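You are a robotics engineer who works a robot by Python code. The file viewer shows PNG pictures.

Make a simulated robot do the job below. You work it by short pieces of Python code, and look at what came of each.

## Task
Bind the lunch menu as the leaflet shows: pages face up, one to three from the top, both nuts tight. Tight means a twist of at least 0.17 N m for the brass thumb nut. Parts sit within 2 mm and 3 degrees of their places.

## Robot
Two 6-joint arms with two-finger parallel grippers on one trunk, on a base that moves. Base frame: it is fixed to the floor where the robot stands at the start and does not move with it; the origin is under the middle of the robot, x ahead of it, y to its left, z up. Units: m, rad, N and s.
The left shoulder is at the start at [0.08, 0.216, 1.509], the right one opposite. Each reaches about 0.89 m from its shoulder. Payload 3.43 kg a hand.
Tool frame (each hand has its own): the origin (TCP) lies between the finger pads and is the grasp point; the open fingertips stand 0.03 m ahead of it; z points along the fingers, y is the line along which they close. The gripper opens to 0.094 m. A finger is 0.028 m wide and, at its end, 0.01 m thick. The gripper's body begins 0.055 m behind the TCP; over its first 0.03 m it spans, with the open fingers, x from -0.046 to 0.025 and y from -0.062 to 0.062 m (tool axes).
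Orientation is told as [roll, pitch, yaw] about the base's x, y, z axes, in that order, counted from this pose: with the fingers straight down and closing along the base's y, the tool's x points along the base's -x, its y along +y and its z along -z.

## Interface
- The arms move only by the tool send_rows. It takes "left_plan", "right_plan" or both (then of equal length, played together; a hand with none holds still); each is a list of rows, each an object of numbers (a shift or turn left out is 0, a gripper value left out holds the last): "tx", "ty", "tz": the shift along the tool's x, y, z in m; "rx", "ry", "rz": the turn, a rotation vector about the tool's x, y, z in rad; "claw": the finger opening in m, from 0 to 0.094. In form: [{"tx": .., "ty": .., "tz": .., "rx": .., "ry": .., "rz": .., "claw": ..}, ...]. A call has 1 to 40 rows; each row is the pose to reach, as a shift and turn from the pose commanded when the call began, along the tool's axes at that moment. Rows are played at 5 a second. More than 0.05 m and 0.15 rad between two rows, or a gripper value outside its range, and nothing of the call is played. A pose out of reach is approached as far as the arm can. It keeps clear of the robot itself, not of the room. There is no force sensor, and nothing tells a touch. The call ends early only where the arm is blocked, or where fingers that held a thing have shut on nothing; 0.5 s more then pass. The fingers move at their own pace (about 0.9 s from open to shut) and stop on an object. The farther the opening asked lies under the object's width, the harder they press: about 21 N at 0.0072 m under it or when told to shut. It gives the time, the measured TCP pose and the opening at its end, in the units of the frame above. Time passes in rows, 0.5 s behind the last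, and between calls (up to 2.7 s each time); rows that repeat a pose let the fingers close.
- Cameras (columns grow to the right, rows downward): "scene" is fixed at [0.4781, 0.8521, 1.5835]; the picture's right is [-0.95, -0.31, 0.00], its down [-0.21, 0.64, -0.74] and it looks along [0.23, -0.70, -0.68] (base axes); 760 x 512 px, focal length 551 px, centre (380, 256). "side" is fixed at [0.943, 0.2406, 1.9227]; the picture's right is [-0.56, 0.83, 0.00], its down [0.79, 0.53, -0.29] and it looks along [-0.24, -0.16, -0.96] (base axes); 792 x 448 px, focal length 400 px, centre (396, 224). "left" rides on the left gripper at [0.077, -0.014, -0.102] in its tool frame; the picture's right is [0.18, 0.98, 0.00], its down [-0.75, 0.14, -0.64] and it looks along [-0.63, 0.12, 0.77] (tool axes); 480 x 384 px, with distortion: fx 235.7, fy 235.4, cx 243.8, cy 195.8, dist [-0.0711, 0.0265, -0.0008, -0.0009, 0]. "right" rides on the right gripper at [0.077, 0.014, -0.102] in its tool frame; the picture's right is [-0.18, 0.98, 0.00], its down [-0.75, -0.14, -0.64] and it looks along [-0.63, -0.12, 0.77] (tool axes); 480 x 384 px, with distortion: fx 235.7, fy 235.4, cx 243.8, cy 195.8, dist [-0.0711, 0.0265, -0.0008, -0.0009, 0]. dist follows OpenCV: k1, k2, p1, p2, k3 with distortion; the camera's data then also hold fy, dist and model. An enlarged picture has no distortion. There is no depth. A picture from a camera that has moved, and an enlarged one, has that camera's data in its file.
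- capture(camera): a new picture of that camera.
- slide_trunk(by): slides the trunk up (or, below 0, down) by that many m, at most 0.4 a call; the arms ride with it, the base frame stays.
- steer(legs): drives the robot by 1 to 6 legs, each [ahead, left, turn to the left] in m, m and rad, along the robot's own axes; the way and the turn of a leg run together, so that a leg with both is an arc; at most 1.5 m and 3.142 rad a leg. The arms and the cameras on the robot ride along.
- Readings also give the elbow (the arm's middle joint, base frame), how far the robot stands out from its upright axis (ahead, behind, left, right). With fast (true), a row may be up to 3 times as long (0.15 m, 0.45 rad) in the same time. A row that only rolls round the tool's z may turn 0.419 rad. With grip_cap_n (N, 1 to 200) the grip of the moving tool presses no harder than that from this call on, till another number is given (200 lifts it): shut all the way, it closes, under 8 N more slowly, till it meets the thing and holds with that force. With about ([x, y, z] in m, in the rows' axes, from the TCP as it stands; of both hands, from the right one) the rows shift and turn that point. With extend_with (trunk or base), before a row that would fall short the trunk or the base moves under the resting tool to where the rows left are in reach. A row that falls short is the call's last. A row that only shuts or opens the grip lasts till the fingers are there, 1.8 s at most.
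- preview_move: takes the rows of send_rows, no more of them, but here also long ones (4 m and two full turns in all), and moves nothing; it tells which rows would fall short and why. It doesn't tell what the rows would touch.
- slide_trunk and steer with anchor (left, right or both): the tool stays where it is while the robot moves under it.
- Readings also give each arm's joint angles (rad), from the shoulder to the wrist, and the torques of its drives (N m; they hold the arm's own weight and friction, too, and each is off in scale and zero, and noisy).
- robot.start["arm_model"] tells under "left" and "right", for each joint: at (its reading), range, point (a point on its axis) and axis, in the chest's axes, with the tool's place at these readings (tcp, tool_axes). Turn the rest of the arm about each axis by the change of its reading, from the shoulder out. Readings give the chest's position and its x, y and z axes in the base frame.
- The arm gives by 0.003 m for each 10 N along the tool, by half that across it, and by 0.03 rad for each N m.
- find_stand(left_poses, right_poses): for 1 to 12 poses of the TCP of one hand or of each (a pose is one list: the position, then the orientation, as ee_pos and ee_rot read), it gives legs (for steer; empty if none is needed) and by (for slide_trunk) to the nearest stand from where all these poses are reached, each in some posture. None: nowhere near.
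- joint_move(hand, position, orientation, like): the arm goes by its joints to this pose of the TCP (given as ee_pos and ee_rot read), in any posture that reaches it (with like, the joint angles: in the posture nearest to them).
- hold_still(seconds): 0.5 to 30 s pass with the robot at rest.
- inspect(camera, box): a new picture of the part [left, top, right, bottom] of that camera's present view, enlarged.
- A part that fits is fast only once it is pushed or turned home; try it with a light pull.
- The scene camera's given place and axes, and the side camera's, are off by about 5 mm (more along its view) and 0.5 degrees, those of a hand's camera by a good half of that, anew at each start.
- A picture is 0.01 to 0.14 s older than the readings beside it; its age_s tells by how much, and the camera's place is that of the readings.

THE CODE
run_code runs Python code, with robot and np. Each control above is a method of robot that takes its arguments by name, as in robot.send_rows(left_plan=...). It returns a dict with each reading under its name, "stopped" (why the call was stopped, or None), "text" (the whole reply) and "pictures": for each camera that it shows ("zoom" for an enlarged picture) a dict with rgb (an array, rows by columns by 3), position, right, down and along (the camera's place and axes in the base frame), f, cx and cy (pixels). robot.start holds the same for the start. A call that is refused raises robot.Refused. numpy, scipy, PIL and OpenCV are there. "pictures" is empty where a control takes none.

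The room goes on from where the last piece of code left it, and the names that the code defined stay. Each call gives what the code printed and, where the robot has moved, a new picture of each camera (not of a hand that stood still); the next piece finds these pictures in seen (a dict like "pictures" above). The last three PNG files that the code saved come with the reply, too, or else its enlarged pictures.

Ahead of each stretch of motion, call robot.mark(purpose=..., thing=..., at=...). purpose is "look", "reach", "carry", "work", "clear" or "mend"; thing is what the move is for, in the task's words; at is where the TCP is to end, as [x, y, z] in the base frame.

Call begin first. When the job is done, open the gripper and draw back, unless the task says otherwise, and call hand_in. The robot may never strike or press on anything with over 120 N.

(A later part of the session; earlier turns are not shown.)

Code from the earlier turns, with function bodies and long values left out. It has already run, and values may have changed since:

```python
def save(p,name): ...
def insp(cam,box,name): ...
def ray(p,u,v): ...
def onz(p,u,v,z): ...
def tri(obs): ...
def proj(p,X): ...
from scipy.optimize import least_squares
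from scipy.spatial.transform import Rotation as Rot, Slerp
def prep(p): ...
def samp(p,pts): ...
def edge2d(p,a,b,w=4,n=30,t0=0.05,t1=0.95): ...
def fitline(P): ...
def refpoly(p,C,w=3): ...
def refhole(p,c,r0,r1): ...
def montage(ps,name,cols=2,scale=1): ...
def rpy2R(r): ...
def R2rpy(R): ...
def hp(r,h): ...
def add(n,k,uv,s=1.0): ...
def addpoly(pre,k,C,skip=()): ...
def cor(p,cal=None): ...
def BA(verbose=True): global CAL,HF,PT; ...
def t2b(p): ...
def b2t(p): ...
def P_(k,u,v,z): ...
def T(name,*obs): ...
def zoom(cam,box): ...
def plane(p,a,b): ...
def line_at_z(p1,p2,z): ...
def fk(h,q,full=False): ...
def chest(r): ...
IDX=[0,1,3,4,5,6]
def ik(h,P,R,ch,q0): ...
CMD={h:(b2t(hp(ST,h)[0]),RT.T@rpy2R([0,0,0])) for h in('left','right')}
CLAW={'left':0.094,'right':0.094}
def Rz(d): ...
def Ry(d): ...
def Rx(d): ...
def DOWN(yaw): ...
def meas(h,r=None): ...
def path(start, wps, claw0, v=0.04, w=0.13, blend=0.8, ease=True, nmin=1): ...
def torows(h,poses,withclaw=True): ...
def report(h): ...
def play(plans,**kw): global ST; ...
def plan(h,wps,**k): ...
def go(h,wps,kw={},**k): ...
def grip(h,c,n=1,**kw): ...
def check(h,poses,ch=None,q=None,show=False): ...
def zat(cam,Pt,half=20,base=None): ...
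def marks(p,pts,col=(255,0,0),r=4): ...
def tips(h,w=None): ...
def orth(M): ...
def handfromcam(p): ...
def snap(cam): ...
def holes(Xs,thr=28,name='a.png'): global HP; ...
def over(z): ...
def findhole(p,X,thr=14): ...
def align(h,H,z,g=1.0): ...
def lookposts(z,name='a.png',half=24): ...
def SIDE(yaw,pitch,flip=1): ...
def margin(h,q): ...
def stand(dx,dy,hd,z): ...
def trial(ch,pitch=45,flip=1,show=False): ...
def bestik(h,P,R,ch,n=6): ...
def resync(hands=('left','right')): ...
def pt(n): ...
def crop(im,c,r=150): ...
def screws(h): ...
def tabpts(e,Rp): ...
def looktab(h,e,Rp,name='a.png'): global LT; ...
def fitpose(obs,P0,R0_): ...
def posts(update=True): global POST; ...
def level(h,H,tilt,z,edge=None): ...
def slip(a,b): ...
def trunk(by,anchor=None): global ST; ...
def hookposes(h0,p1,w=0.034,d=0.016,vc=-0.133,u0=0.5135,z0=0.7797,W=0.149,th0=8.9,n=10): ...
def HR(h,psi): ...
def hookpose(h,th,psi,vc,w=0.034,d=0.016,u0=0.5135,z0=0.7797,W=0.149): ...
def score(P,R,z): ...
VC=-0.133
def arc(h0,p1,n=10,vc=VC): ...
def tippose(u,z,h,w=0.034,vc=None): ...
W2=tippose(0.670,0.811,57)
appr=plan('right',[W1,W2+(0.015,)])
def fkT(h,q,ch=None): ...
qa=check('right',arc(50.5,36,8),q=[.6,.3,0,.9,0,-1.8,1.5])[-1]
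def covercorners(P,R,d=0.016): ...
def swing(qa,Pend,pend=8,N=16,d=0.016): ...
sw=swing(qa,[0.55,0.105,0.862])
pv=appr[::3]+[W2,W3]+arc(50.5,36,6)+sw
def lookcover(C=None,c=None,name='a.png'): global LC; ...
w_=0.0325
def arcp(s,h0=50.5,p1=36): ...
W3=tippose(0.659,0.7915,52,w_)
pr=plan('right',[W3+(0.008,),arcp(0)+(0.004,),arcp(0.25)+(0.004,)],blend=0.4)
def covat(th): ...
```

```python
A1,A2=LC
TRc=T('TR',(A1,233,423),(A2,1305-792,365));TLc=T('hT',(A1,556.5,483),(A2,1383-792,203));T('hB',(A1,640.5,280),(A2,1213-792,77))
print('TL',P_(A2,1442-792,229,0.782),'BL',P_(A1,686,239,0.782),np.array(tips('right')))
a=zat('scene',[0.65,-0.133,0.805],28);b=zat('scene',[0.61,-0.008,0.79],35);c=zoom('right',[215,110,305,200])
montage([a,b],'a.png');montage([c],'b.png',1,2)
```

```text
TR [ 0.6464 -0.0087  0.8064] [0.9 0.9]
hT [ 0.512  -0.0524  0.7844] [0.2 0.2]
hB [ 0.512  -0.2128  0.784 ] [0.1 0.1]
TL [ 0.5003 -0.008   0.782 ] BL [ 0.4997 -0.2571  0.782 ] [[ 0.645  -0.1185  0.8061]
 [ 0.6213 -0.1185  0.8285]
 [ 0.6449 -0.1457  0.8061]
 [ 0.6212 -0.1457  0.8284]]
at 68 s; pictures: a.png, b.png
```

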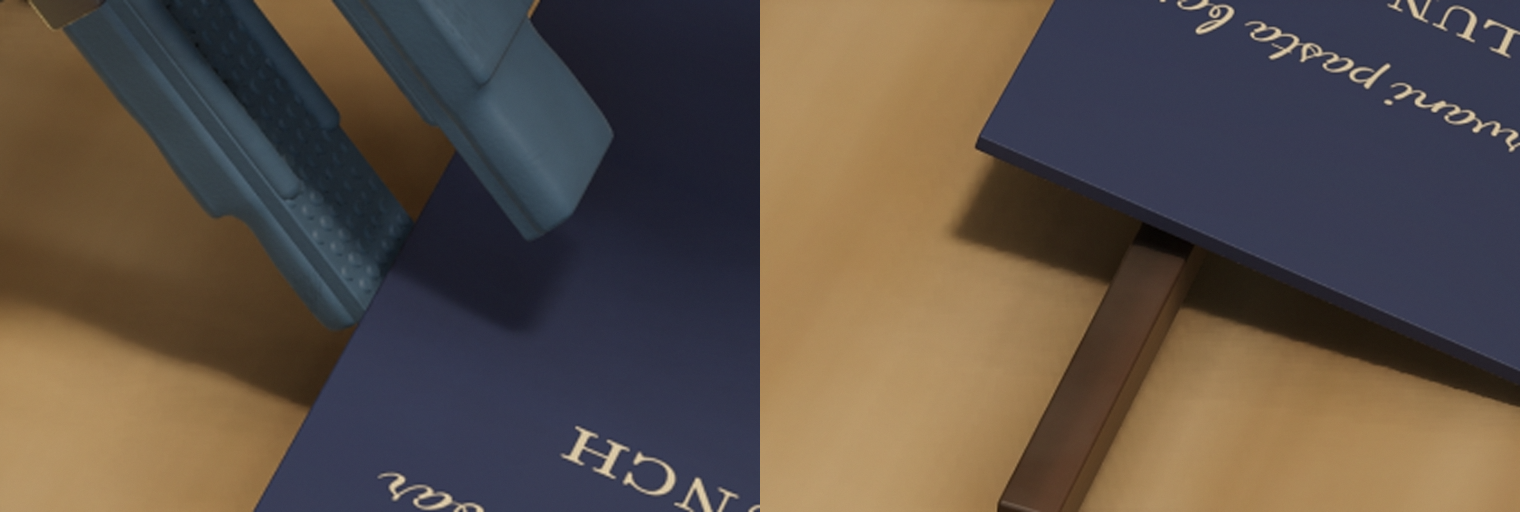

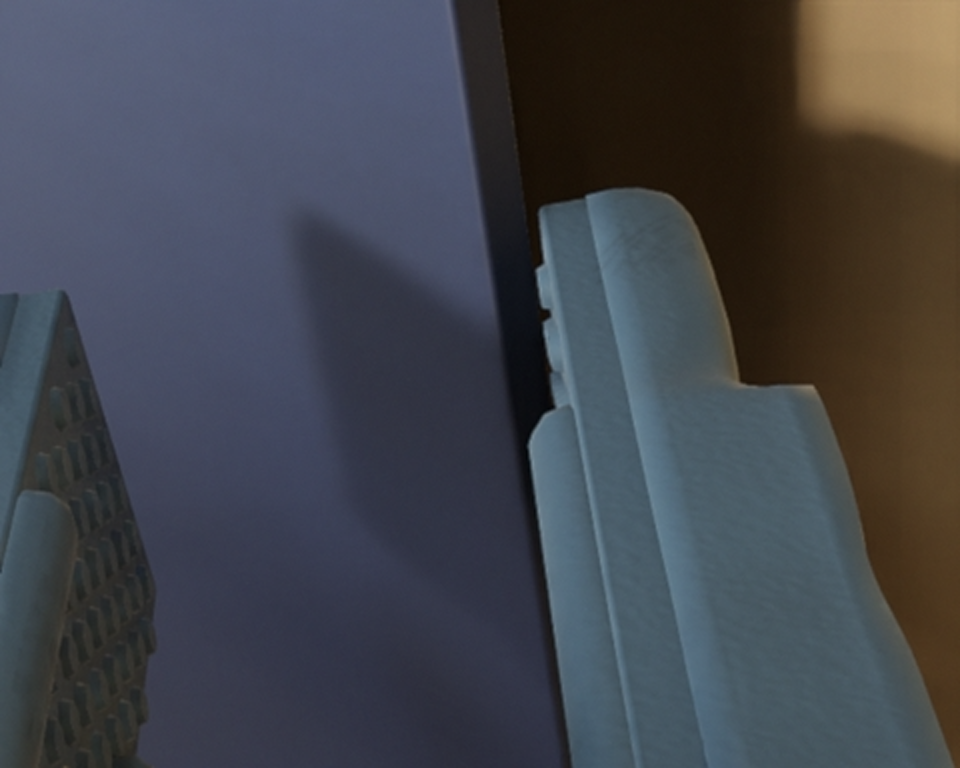

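```python
print('rail',P_(A2,1551-792,277,.7915),P_(A2,1559-792,264,.7915),P_(A1,745,181,.7915),P_(A1,488,120,.7915))
def arcp(s,h0=47,p1=33):
    th=8.5+(p1-4.9-8.5)*s
    return hookpose(h0+(p1-h0)*s,th,0,VC,w_,d=0.0145+0.002*min(1,3*s),u0=0.4850+0.003*np.sin(np.radians(th)))
check('right',[arcp(s) for s in np.linspace(0,1,5)],show=True)
pr=plan('right',[tippose(0.638,0.7915,48.5,w_)+(0.007,),tippose(0.628,0.7885,48,w_)+(0.005,),arcp(0)+(0.004,),arcp(0.2)+(0.004,)],blend=0.4);Q_=check('right',pr,show=True)
assert Q_[:,3].min()>0.42
robot.mark(purpose='reach',thing='front cover',at=list(t2b(arcp(1)[0])))
play({'right':pr})
def covat(th,u0=0.4845): return [np.array([u0+r*np.cos(np.radians(th)),v,0.7797+r*np.sin(np.radians(th))+0.003*np.cos(np.radians(th))]) for v in(-0.258,-0.008) for r in(0,0.149)]
lookcover(covat(8.5+19.6*0.2));montage([zat('scene',[0.635,-0.133,0.812],28),zoom('right',[215,110,305,200])],'b.png')
```

```text
rail [0.4844 0.0767 0.7915] [0.4732 0.075  0.7915] [ 0.4824 -0.3031  0.7915] [ 0.6119 -0.3037  0.7915]
[[ 0.59  0.37  0.6  -0.04 -1.73  1.52  0.  ]
 [ 0.59  0.4   0.57 -0.05 -1.78  1.52  0.  ]
 [ 0.59  0.42  0.54 -0.05 -1.83  1.52  0.  ]
 [ 0.59  0.44  0.51 -0.05 -1.89  1.52  0.  ]
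 [ 0.59  0.46  0.49 -0.05 -1.94  1.52  0.  ]]
5 rows; max err mm 0.0 qmin [ 0.59  0.37  0.    0.49 -0.05 -1.94  1.52] qmax [ 0.59  0.46  0.    0.6  -0.04 -1.73  1.52]
[[ 0.59  0.44  0.53 -0.04 -1.72  1.52  0.  ]
 [ 0.59  0.43  0.54 -0.04 -1.71  1.52  0.  ]
 [ 0.59  0.42  0.55 -0.04 -1.7   1.52  0.  ]
 [ 0.59  0.4   0.57 -0.04 -1.69  1.52  0.  ]
 [ 0.59  0.39  0.58 -0.04 -1.7   1.52  0.  ]
 [ 0.59  0.38  0.59 -0.04 -1.71  1.52  0.  ]
 [ 0.59  0.38  0.6  -0.04 -1.73  1.52  0.  ]
 [ 0.59  0.39  0.59 -0.04 -1.75  1.52  0.  ]
 [ 0.59  0.39  0.58 -0.04 -1.76  1.52  0.  ]
 [ 0.59  0.4   0.58 -0.05 -1.77  1.52  0.  ]]
10 rows; max err mm 0.0 qmin [ 0.59  0.38  0.    0.53 -0.05 -1.77  1.52] qmax [ 0.59  0.44  0.    0.6  -0.04 -1.69  1.52]
right t 70.3 P [ 0.6292 -0.132   0.8335] err mm [-0.8  1.   0.1] deg [ 0.   -0.08  0.1 ] w 0.033 q [0.59, 0.387, 0.0, 0.592, -0.044, -1.777, 1.518] tau [-0.55, 11.92, -0.34, 3.59, 0.06, -1.14, 0.01] chest z 1.5061
at 70 s; pictures: scene, right, side, a.png, b.png
```

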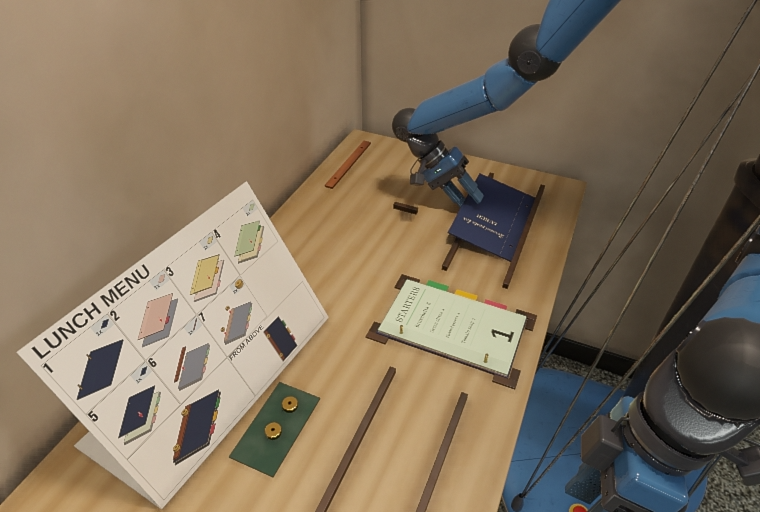

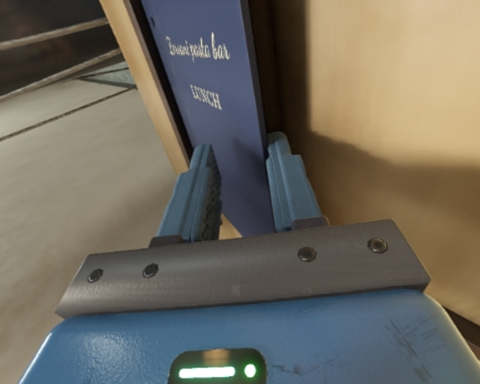

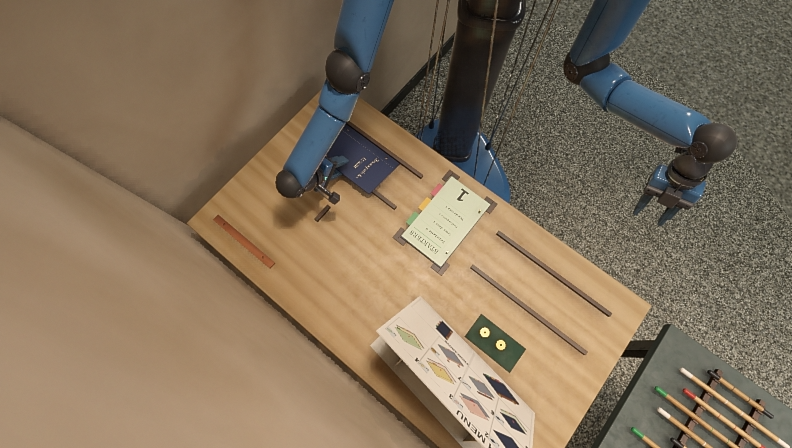

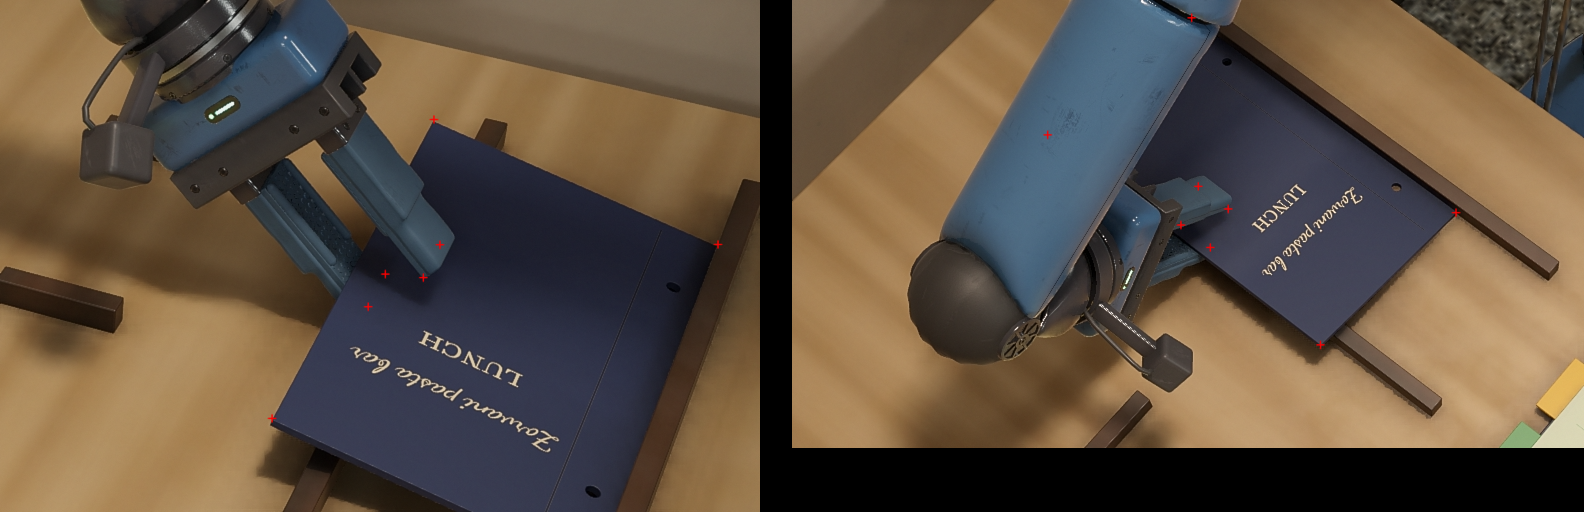

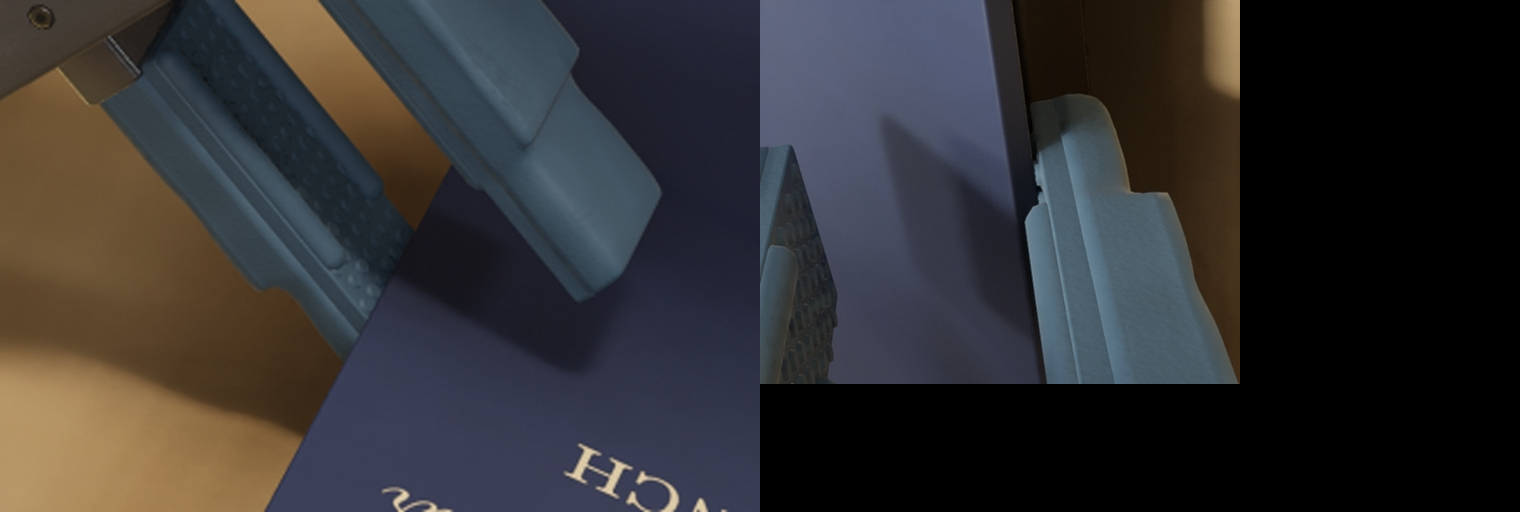

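```python
def arcp(s,h0=47,p1=32.7):
    th=8.5+(p1-4.9-8.5)*s
    return hookpose(h0+(p1-h0)*s,th,0,VC,w_,d=0.0157+0.0033*(s-0.2)/0.8,u0=0.4850+0.003*np.sin(np.radians(th)))
pr=[arcp(s) for s in(0.26,0.36,0.49,0.62,0.75,0.87,0.96,1.0)];Q_=check('right',pr)
play({'right':pr})
lookcover(covat(27.8),[0.58,-0.133,0.84]);montage([zat('scene',[0.615,-0.133,0.855],28),zoom('right',[180,110,305,210])],'b.png')
```

```text
8 rows; max err mm 0.0 qmin [ 0.59  0.41  0.    0.45 -0.05 -1.92  1.52] qmax [ 0.59  0.47  0.    0.56 -0.05 -1.78  1.52]
right t 72.1 P [ 0.6186 -0.1326  0.869 ] err mm [-0.1  0.4  0.2] deg [-0.06 -0.06  0.1 ] w 0.0329 q [0.586, 0.463, 0.0, 0.473, -0.054, -1.932, 1.52] tau [-0.2, 13.18, -0.58, 3.42, 0.09, -1.2, -0.01] chest z 1.5061
at 72 s; pictures: scene, right, side, a.png, b.png
```

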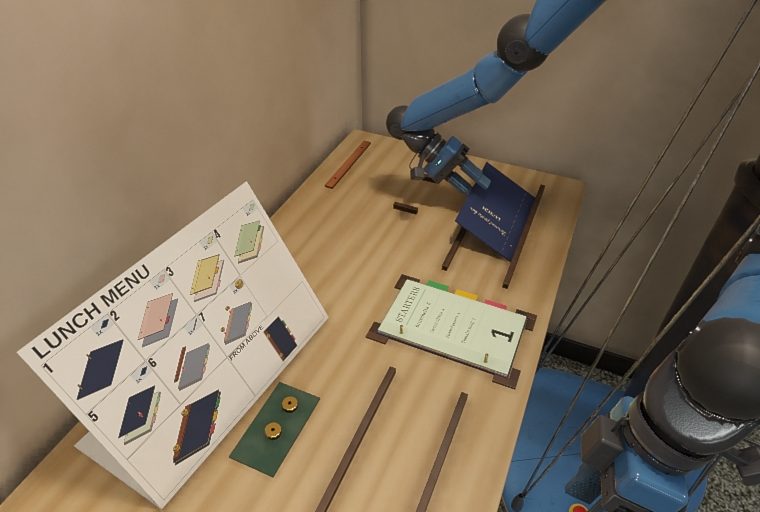

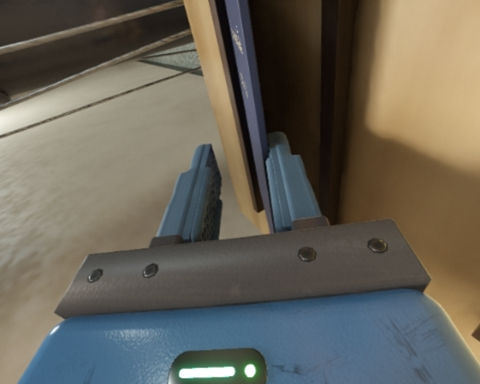

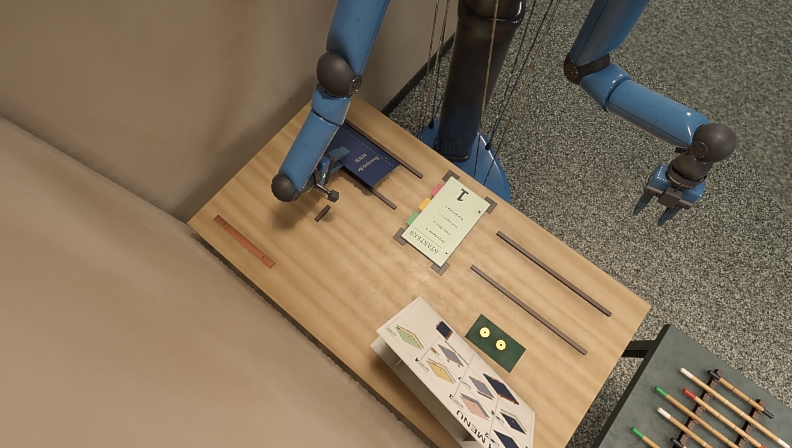

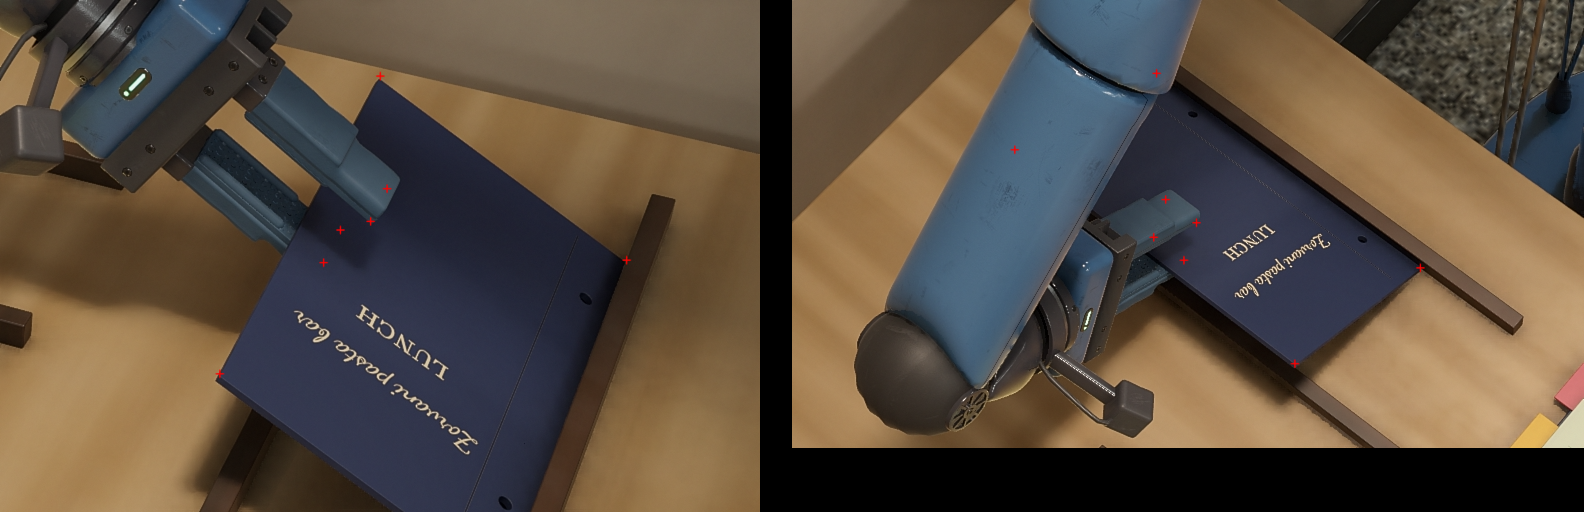

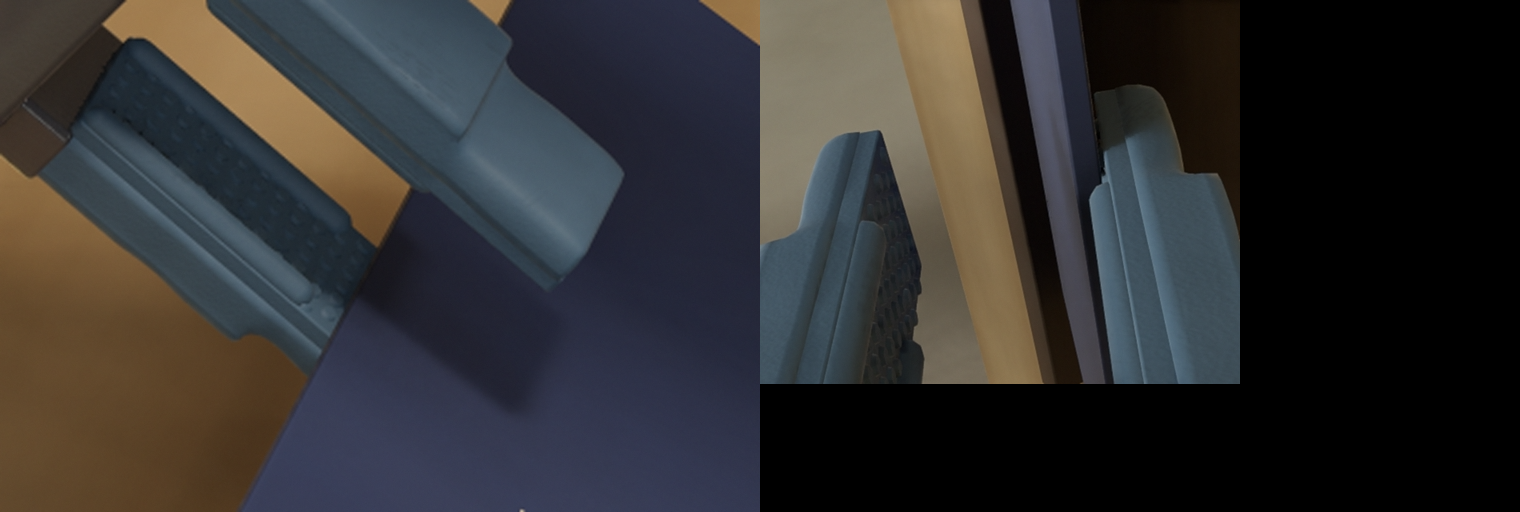

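```python
grip('right',0.0)
P,R=CMD['right']
def covholes(P,R,d=0.018): return [P+R@[sx*0.08,-0.0015,0.03-d+0.1365] for sx in(-1,1)]
H0=holes(covholes(P,R),10)
for h in H0:
    if h is not None: print(R.T@(h-P))
lookcover(covercorners(P,R,0.018)+R@[0,-0.003,0],[0.58,-0.133,0.84],'b.png');s0=snap('right');g0=zoom('right',[180,0,305,210])
```

```text
right t 73.5 P [ 0.6189 -0.1328  0.8694] err mm [0.2 0.2 0.6] deg [ 0.06 -0.29  0.1 ] w 0.0037 q [0.588, 0.452, 0.0, 0.496, -0.054, -1.941, 1.518] tau [0.19, 12.62, -0.36, 3.54, -0.12, -1.5, 0.01] chest z 1.5061
hole not found 0
hole not found 1
at 73 s; pictures: scene, right, side, a.png, b.png
```

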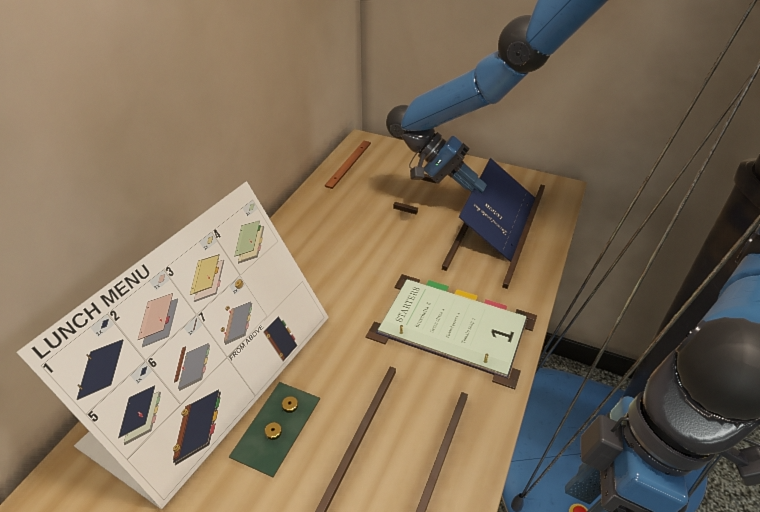

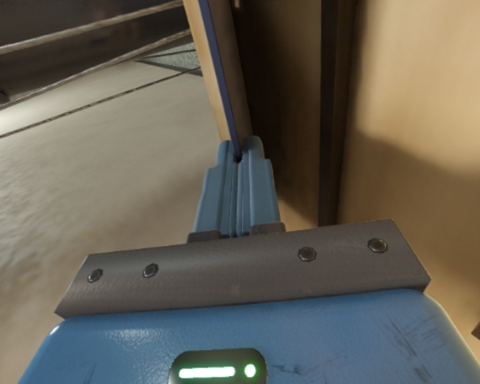

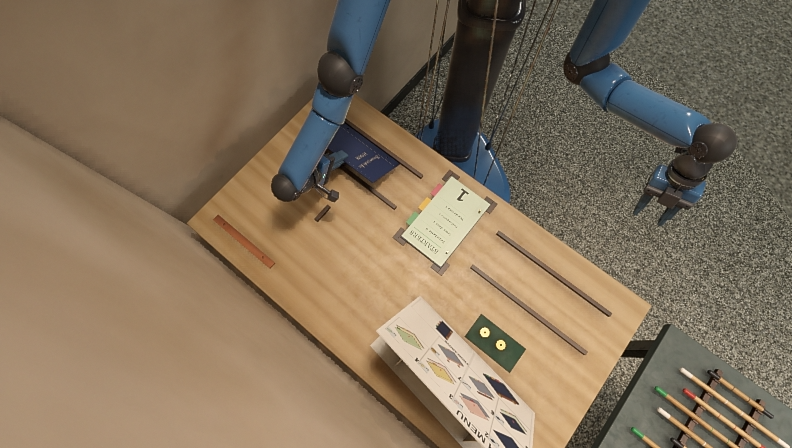

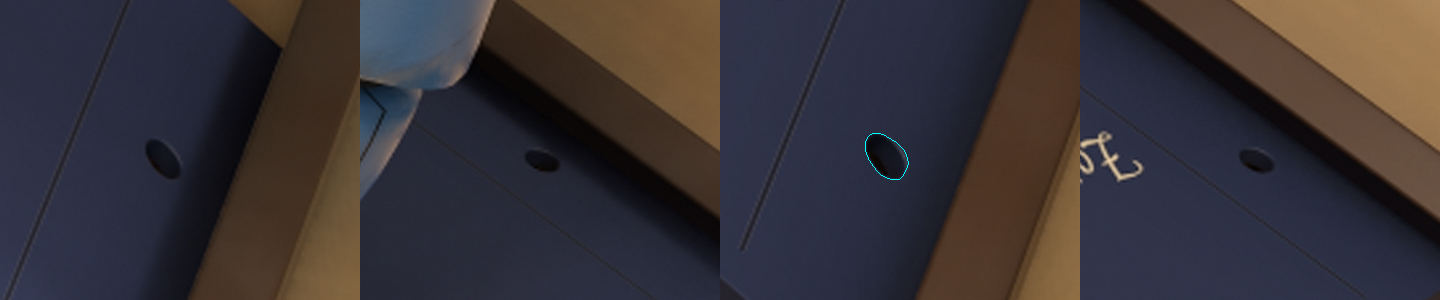

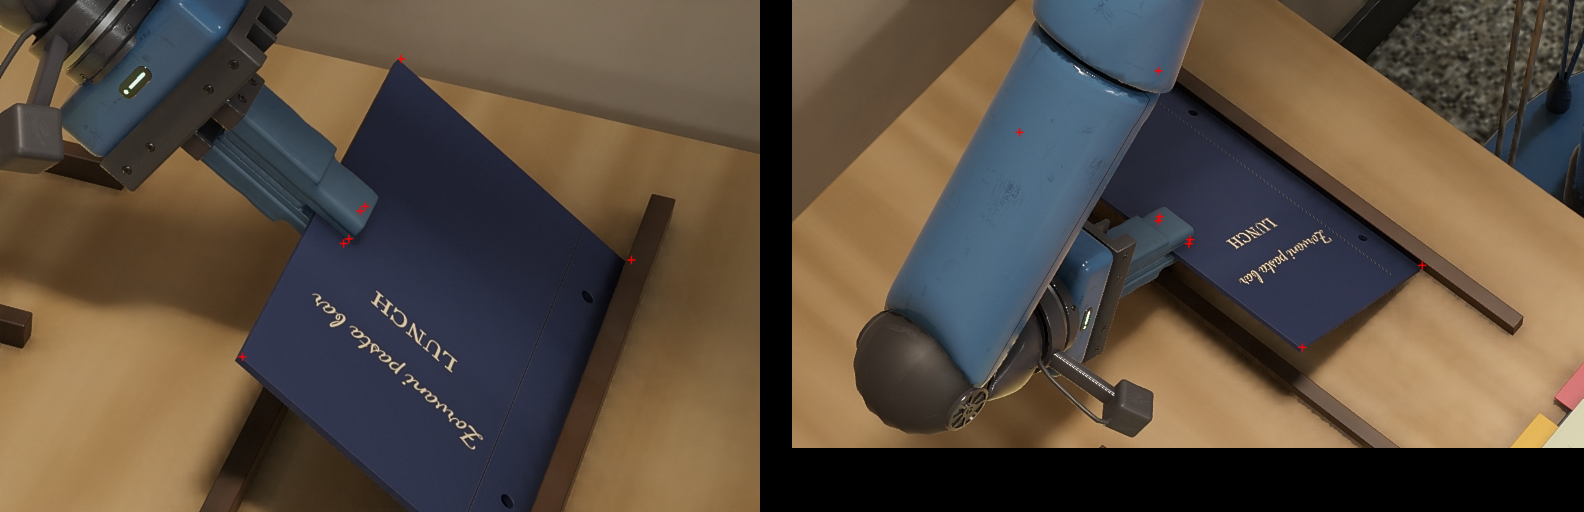

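```python
hB=T('hB',(HP[0],200+164,106+158.5),(HP[1],216+542-360,74+160));hT=T('hT',(HP[2],200+886.5-720,106+156.5),(HP[3],216+1257-1080,74+160))
P,R=CMD['right'];print(R.T@(hB-P),R.T@(hT-P))
def swing(qa,Pend,pend=8,N=19,d=0.0195):
    Pa,Ra=CMD['right'];pa=np.degrees(np.arcsin(-Ra[2,2]));out=[];q=qa.copy();za=covercorners(Pa,Ra,d)[:2,2].min();ua=covercorners(Pa,Ra,d)[:2,0].min();print(ua,za)
    ss=np.array([min(1,(i+1)/4,(N-i)/3) for i in range(N)]);ss=np.cumsum(ss)/ss.sum()
    for s in ss:
        sp=s**2.2;Pd=Pa+(np.array(Pend)-Pa)*np.array([sp,s,s])+[0.03*np.sin(np.pi*s**0.7),0.02*np.sin(np.pi*s),0.025*np.sin(np.pi*s)]
        Rd=SIDE(180-90*s**1.15,pa+(pend-pa)*s**1.3,-1);zc=za+(0.832-za)*min(1,s/0.62)**0.8
        uc=ua+min(0.005,s*0.1)-max(0,s-0.2)*0.4
        def f(x):
            qq=np.zeros(7);qq[IDX]=x;P,R=fkT('right',qq);C=covercorners(P,R,d)
            return np.r_[P-Pd,0.35*Rot.from_matrix(R@Rd.T).as_rotvec(),10*np.minimum(0,C[:2,2]-zc),10*np.minimum(0,C[:2,0]-uc)]
        lo=[-1.8,-1.1,0.40,-2.8,-1.955,-2.9];hi=[1.8,2.1,2.5,2.8,1.9,2.9]
        x=least_squares(f,np.clip(q[IDX],np.array(lo)+1e-3,np.array(hi)-1e-3),bounds=(lo,hi)).x;q=np.zeros(7);q[IDX]=x
        P,R=fkT('right',q);C=covercorners(P,R,d);print(round(s,2),x.round(2),P.round(3),C[0].round(3),C[1].round(3));out.append((P,R,None))
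    return out
qa=check('right',[CMD['right']])[0]
sw=swing(qa,[0.545,0.122,0.858])
print(robot.preview_move(right_plan=torows('right',sw+[(np.array([0.543,0.13,0.828]),SIDE(90,7,-1),None)]))['text'])
```

```text
hB [ 0.4946 -0.2128  0.7884] [0. 0.]
hT [ 0.4944 -0.0527  0.7885] [0.1 0.1]
[-0.0798  0.0006  0.1479] [0.0803 0.0004 0.148 ]
1 rows; max err mm 0.0 qmin [ 0.59  0.47  0.    0.45 -0.05 -1.92  1.52] qmax [ 0.59  0.47  0.    0.45 -0.05 -1.92  1.52]
0.4852688293821438 0.7813782058534052
0.02 [ 0.58  0.5   0.4  -0.04 -1.91  1.54] [ 0.624 -0.128  0.871] [ 0.491 -0.001  0.784] [ 0.488 -0.251  0.784]
0.05 [ 0.57  0.51  0.4   0.   -1.91  1.57] [ 0.629 -0.118  0.875] [0.501 0.012 0.788] [ 0.49  -0.238  0.788]
0.09 [ 0.56  0.52  0.4   0.06 -1.93  1.63] [ 0.635 -0.104  0.88 ] [0.514 0.033 0.793] [ 0.49  -0.216  0.793]
0.15 [ 0.55  0.54  0.4   0.14 -1.94  1.7 ] [ 0.644 -0.085  0.887] [0.533 0.061 0.802] [ 0.49  -0.185  0.801]
0.21 [ 0.54  0.54  0.4   0.23 -1.94  1.78] [ 0.648 -0.066  0.892] [0.549 0.089 0.809] [ 0.485 -0.153  0.808]
0.27 [ 0.54  0.52  0.4   0.33 -1.94  1.87] [ 0.638 -0.048  0.891] [0.551 0.117 0.812] [ 0.464 -0.117  0.812]
0.33 [ 0.53  0.51  0.4   0.42 -1.93  1.94] [ 0.638 -0.031  0.892] [0.565 0.143 0.817] [ 0.457 -0.082  0.817]
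0.39 [ 0.53  0.5   0.4   0.51 -1.92  2.01] [ 0.637 -0.014  0.891] [0.578 0.167 0.821] [ 0.45  -0.047  0.82 ]
0.45 [ 0.53  0.48  0.4   0.6  -1.89  2.07] [0.635 0.003 0.889] [0.592 0.189 0.823] [ 0.443 -0.012  0.823]
0.52 [ 0.53  0.41  0.51  0.71 -1.89  2.16] [0.629 0.018 0.888] [0.603 0.21  0.826] [0.436 0.024 0.826]
0.58 [ 0.53  0.33  0.61  0.81 -1.88  2.25] [0.622 0.033 0.887] [0.615 0.227 0.829] [0.43  0.059 0.829]
0.64 [ 0.53  0.26  0.7   0.91 -1.85  2.32] [0.614 0.047 0.885] [0.625 0.243 0.832] [0.424 0.094 0.832]
0.7 [ 0.53  0.19  0.76  1.   -1.8   2.37] [0.605 0.061 0.882] [0.635 0.255 0.833] [0.42  0.128 0.833]
0.76 [ 0.52  0.12  0.81  1.1  -1.73  2.41] [0.594 0.074 0.878] [0.644 0.265 0.834] [0.417 0.161 0.834]
0.82 [ 0.51  0.05  0.86  1.19 -1.66  2.43] [0.583 0.086 0.873] [0.653 0.273 0.834] [0.416 0.193 0.834]
0.88 [ 0.49 -0.01  0.88  1.3  -1.57  2.42] [0.571 0.099 0.869] [0.66  0.278 0.834] [0.416 0.224 0.834]
0.94 [ 0.45 -0.07  0.89  1.42 -1.48  2.4 ] [0.558 0.11  0.863] [0.666 0.28  0.834] [0.417 0.253 0.834]
0.98 [ 0.41 -0.11  0.89  1.52 -1.41  2.36] [0.55  0.118 0.86 ] [0.669 0.28  0.834] [0.419 0.271 0.834]
1.0 [ 0.39 -0.12  0.88  1.58 -1.37  2.34] [0.545 0.122 0.858] [0.67  0.28  0.834] [0.42  0.28  0.834]
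every row is in reach
at 73 s; pictures: scene, side
```

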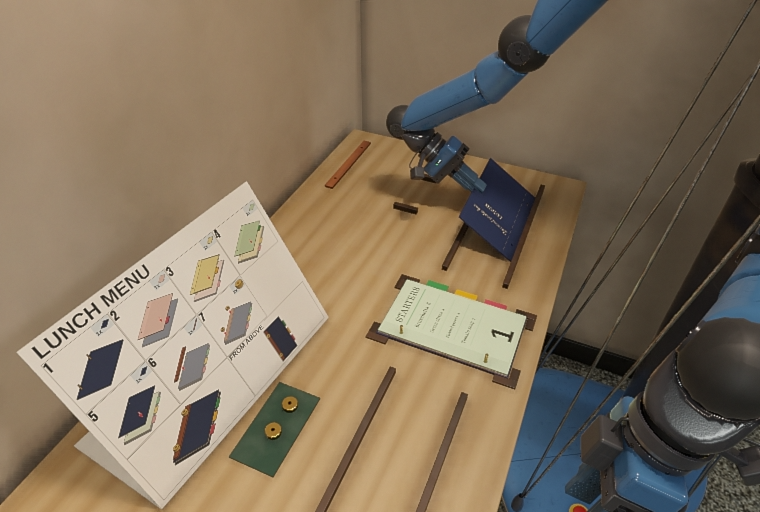

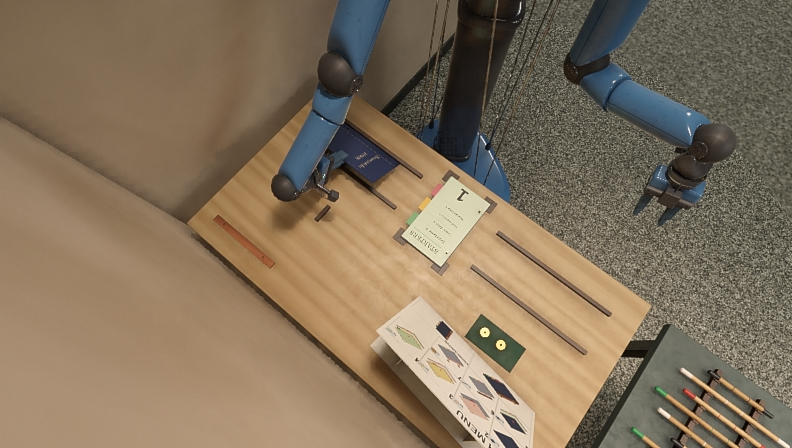

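```python
def smooth(ps_,lo,hi):
    o=list(ps_)
    for i in range(lo,hi): o[i]=((ps_[i-1][0]+2*ps_[i][0]+ps_[i+1][0])/4,Rot.from_matrix([ps_[i-1][1],ps_[i][1],ps_[i][1],ps_[i+1][1]]).mean().as_matrix(),ps_[i][2])
    return o
sw=smooth(sw,3,8)
robot.mark(purpose='carry',thing='front cover',at=list(t2b([0.543,0.13,0.826])))
play({'right':sw[:4]})
P,R=CMD['right'];LH=[np.array([-0.0798,-0.001,0.148]),np.array([0.0803,-0.001,0.148])]
H0=holes([P+R@l for l in LH],12);montage([g0,zoom('right',[180,0,305,210])],'c.png')
```

```text
right t 74.9 P [ 0.64   -0.0843  0.89  ] err mm [-2.6  0.8  3.1] deg [ 0.04  0.17 -0.02] w 0.0037 q [0.545, 0.51, 0.0, 0.454, 0.145, -1.97, 1.71] tau [-0.57, 13.75, -0.28, 3.63, 0.15, -1.27, 0.06] chest z 1.5061
hole [ 0.5029 -0.1415  0.8099] pred diff mm [-1.9  0.2  0.8] res 0.03
hole [0.5304 0.016  0.8103] pred diff mm [-2.   0.1  0.8] res 0.03
at 75 s; pictures: scene, right, side, a.png, c.png
```

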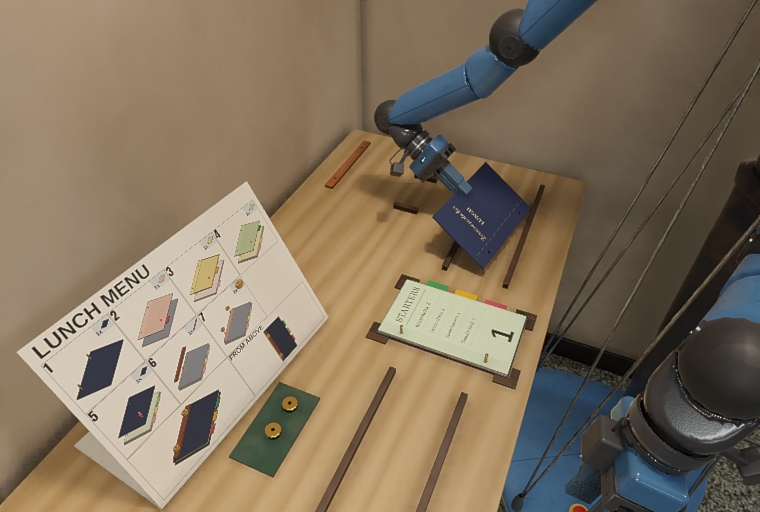

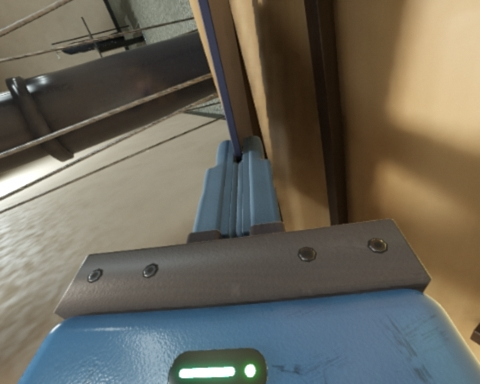

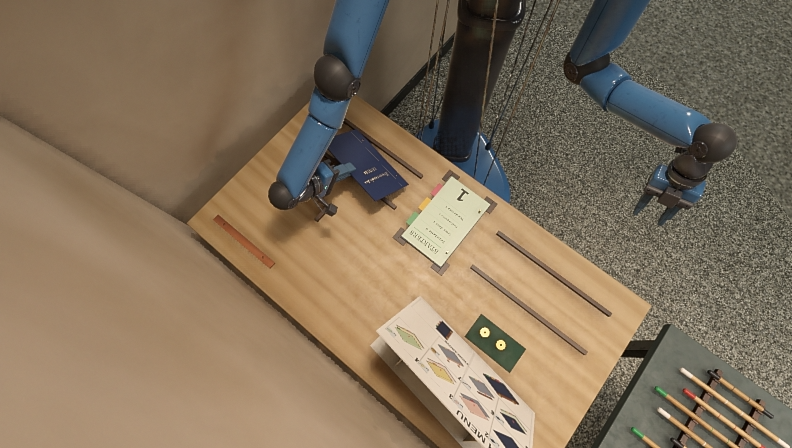

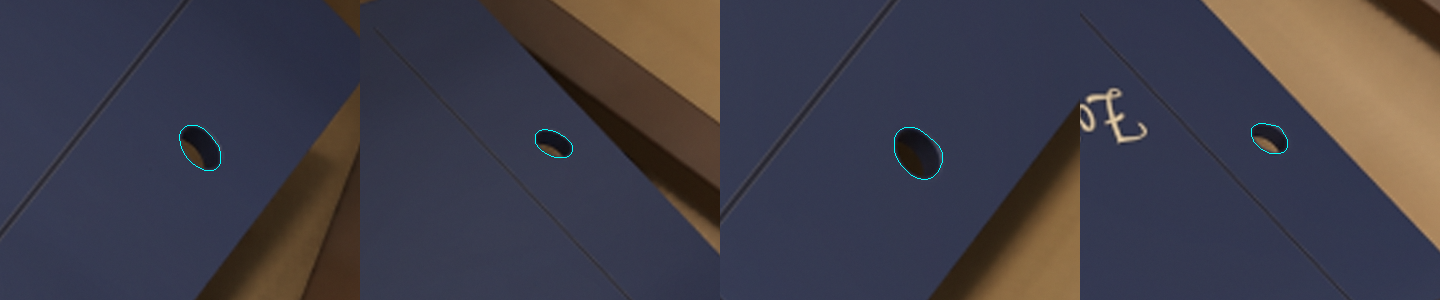

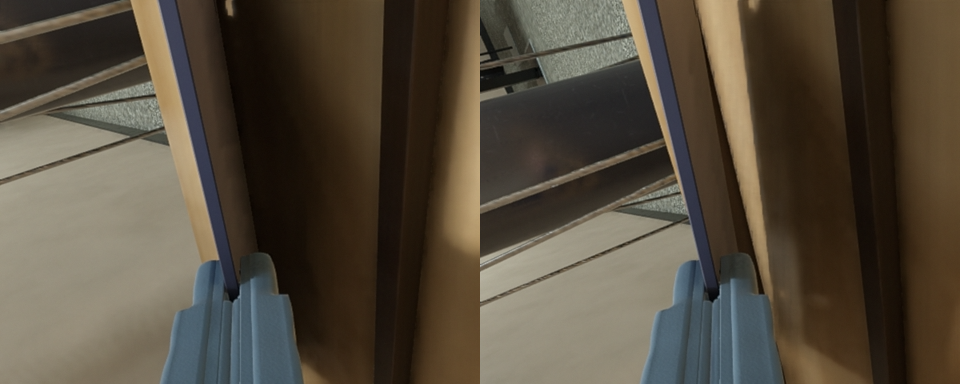

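```python
a=zoom('right',[215,130,265,175]);print(a['f']);montage([a],'a.png',1,2)
```

```text
1995.8
at 75 s; pictures: a.png
```

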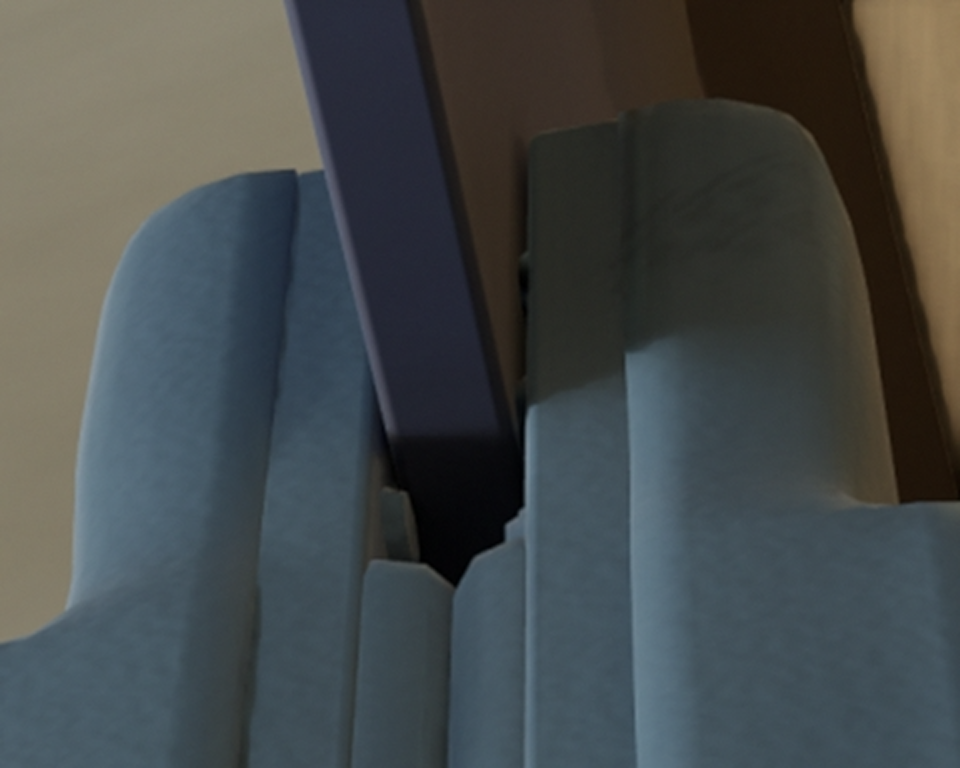

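```python
play({'right':sw[4:]})
P,R=CMD['right'];LH=[np.array([-0.0798,0.0005,0.148]),np.array([0.0803,0.0005,0.148])]
H=holes([P+R@l for l in LH],14);montage([g0,zoom('right',[180,0,305,210])],'c.png')
a=zat('scene',[0.545,0.08,0.87],110);b=zat('side',[0.545,0.03,0.87],90)
bd=[P+R@[sx*0.025,sy*0.052,-0.055] for sx in(1,-1) for sy in(1,-1)]
montage([marks(a,bd),marks(b,bd)],'b.png')
```

```text
right t 78.1 P [0.5431 0.1218 0.8606] err mm [-1.9 -0.2  2.6] deg [-0.12  0.17  0.14] w 0.0037 q [0.38, -0.134, 0.0, 0.906, 1.574, -1.368, 2.356] tau [0.11, 4.12, -0.18, 4.19, 0.96, -1.19, 0.01] chest z 1.5061
hole [0.4631 0.2681 0.8393] pred diff mm [-2.1 -0.4  2.4] res 0.06
hole [0.6232 0.2685 0.8388] pred diff mm [-2.1  0.   1.9] res 0.01
at 78 s; pictures: scene, right, side, a.png, c.png, b.png
```

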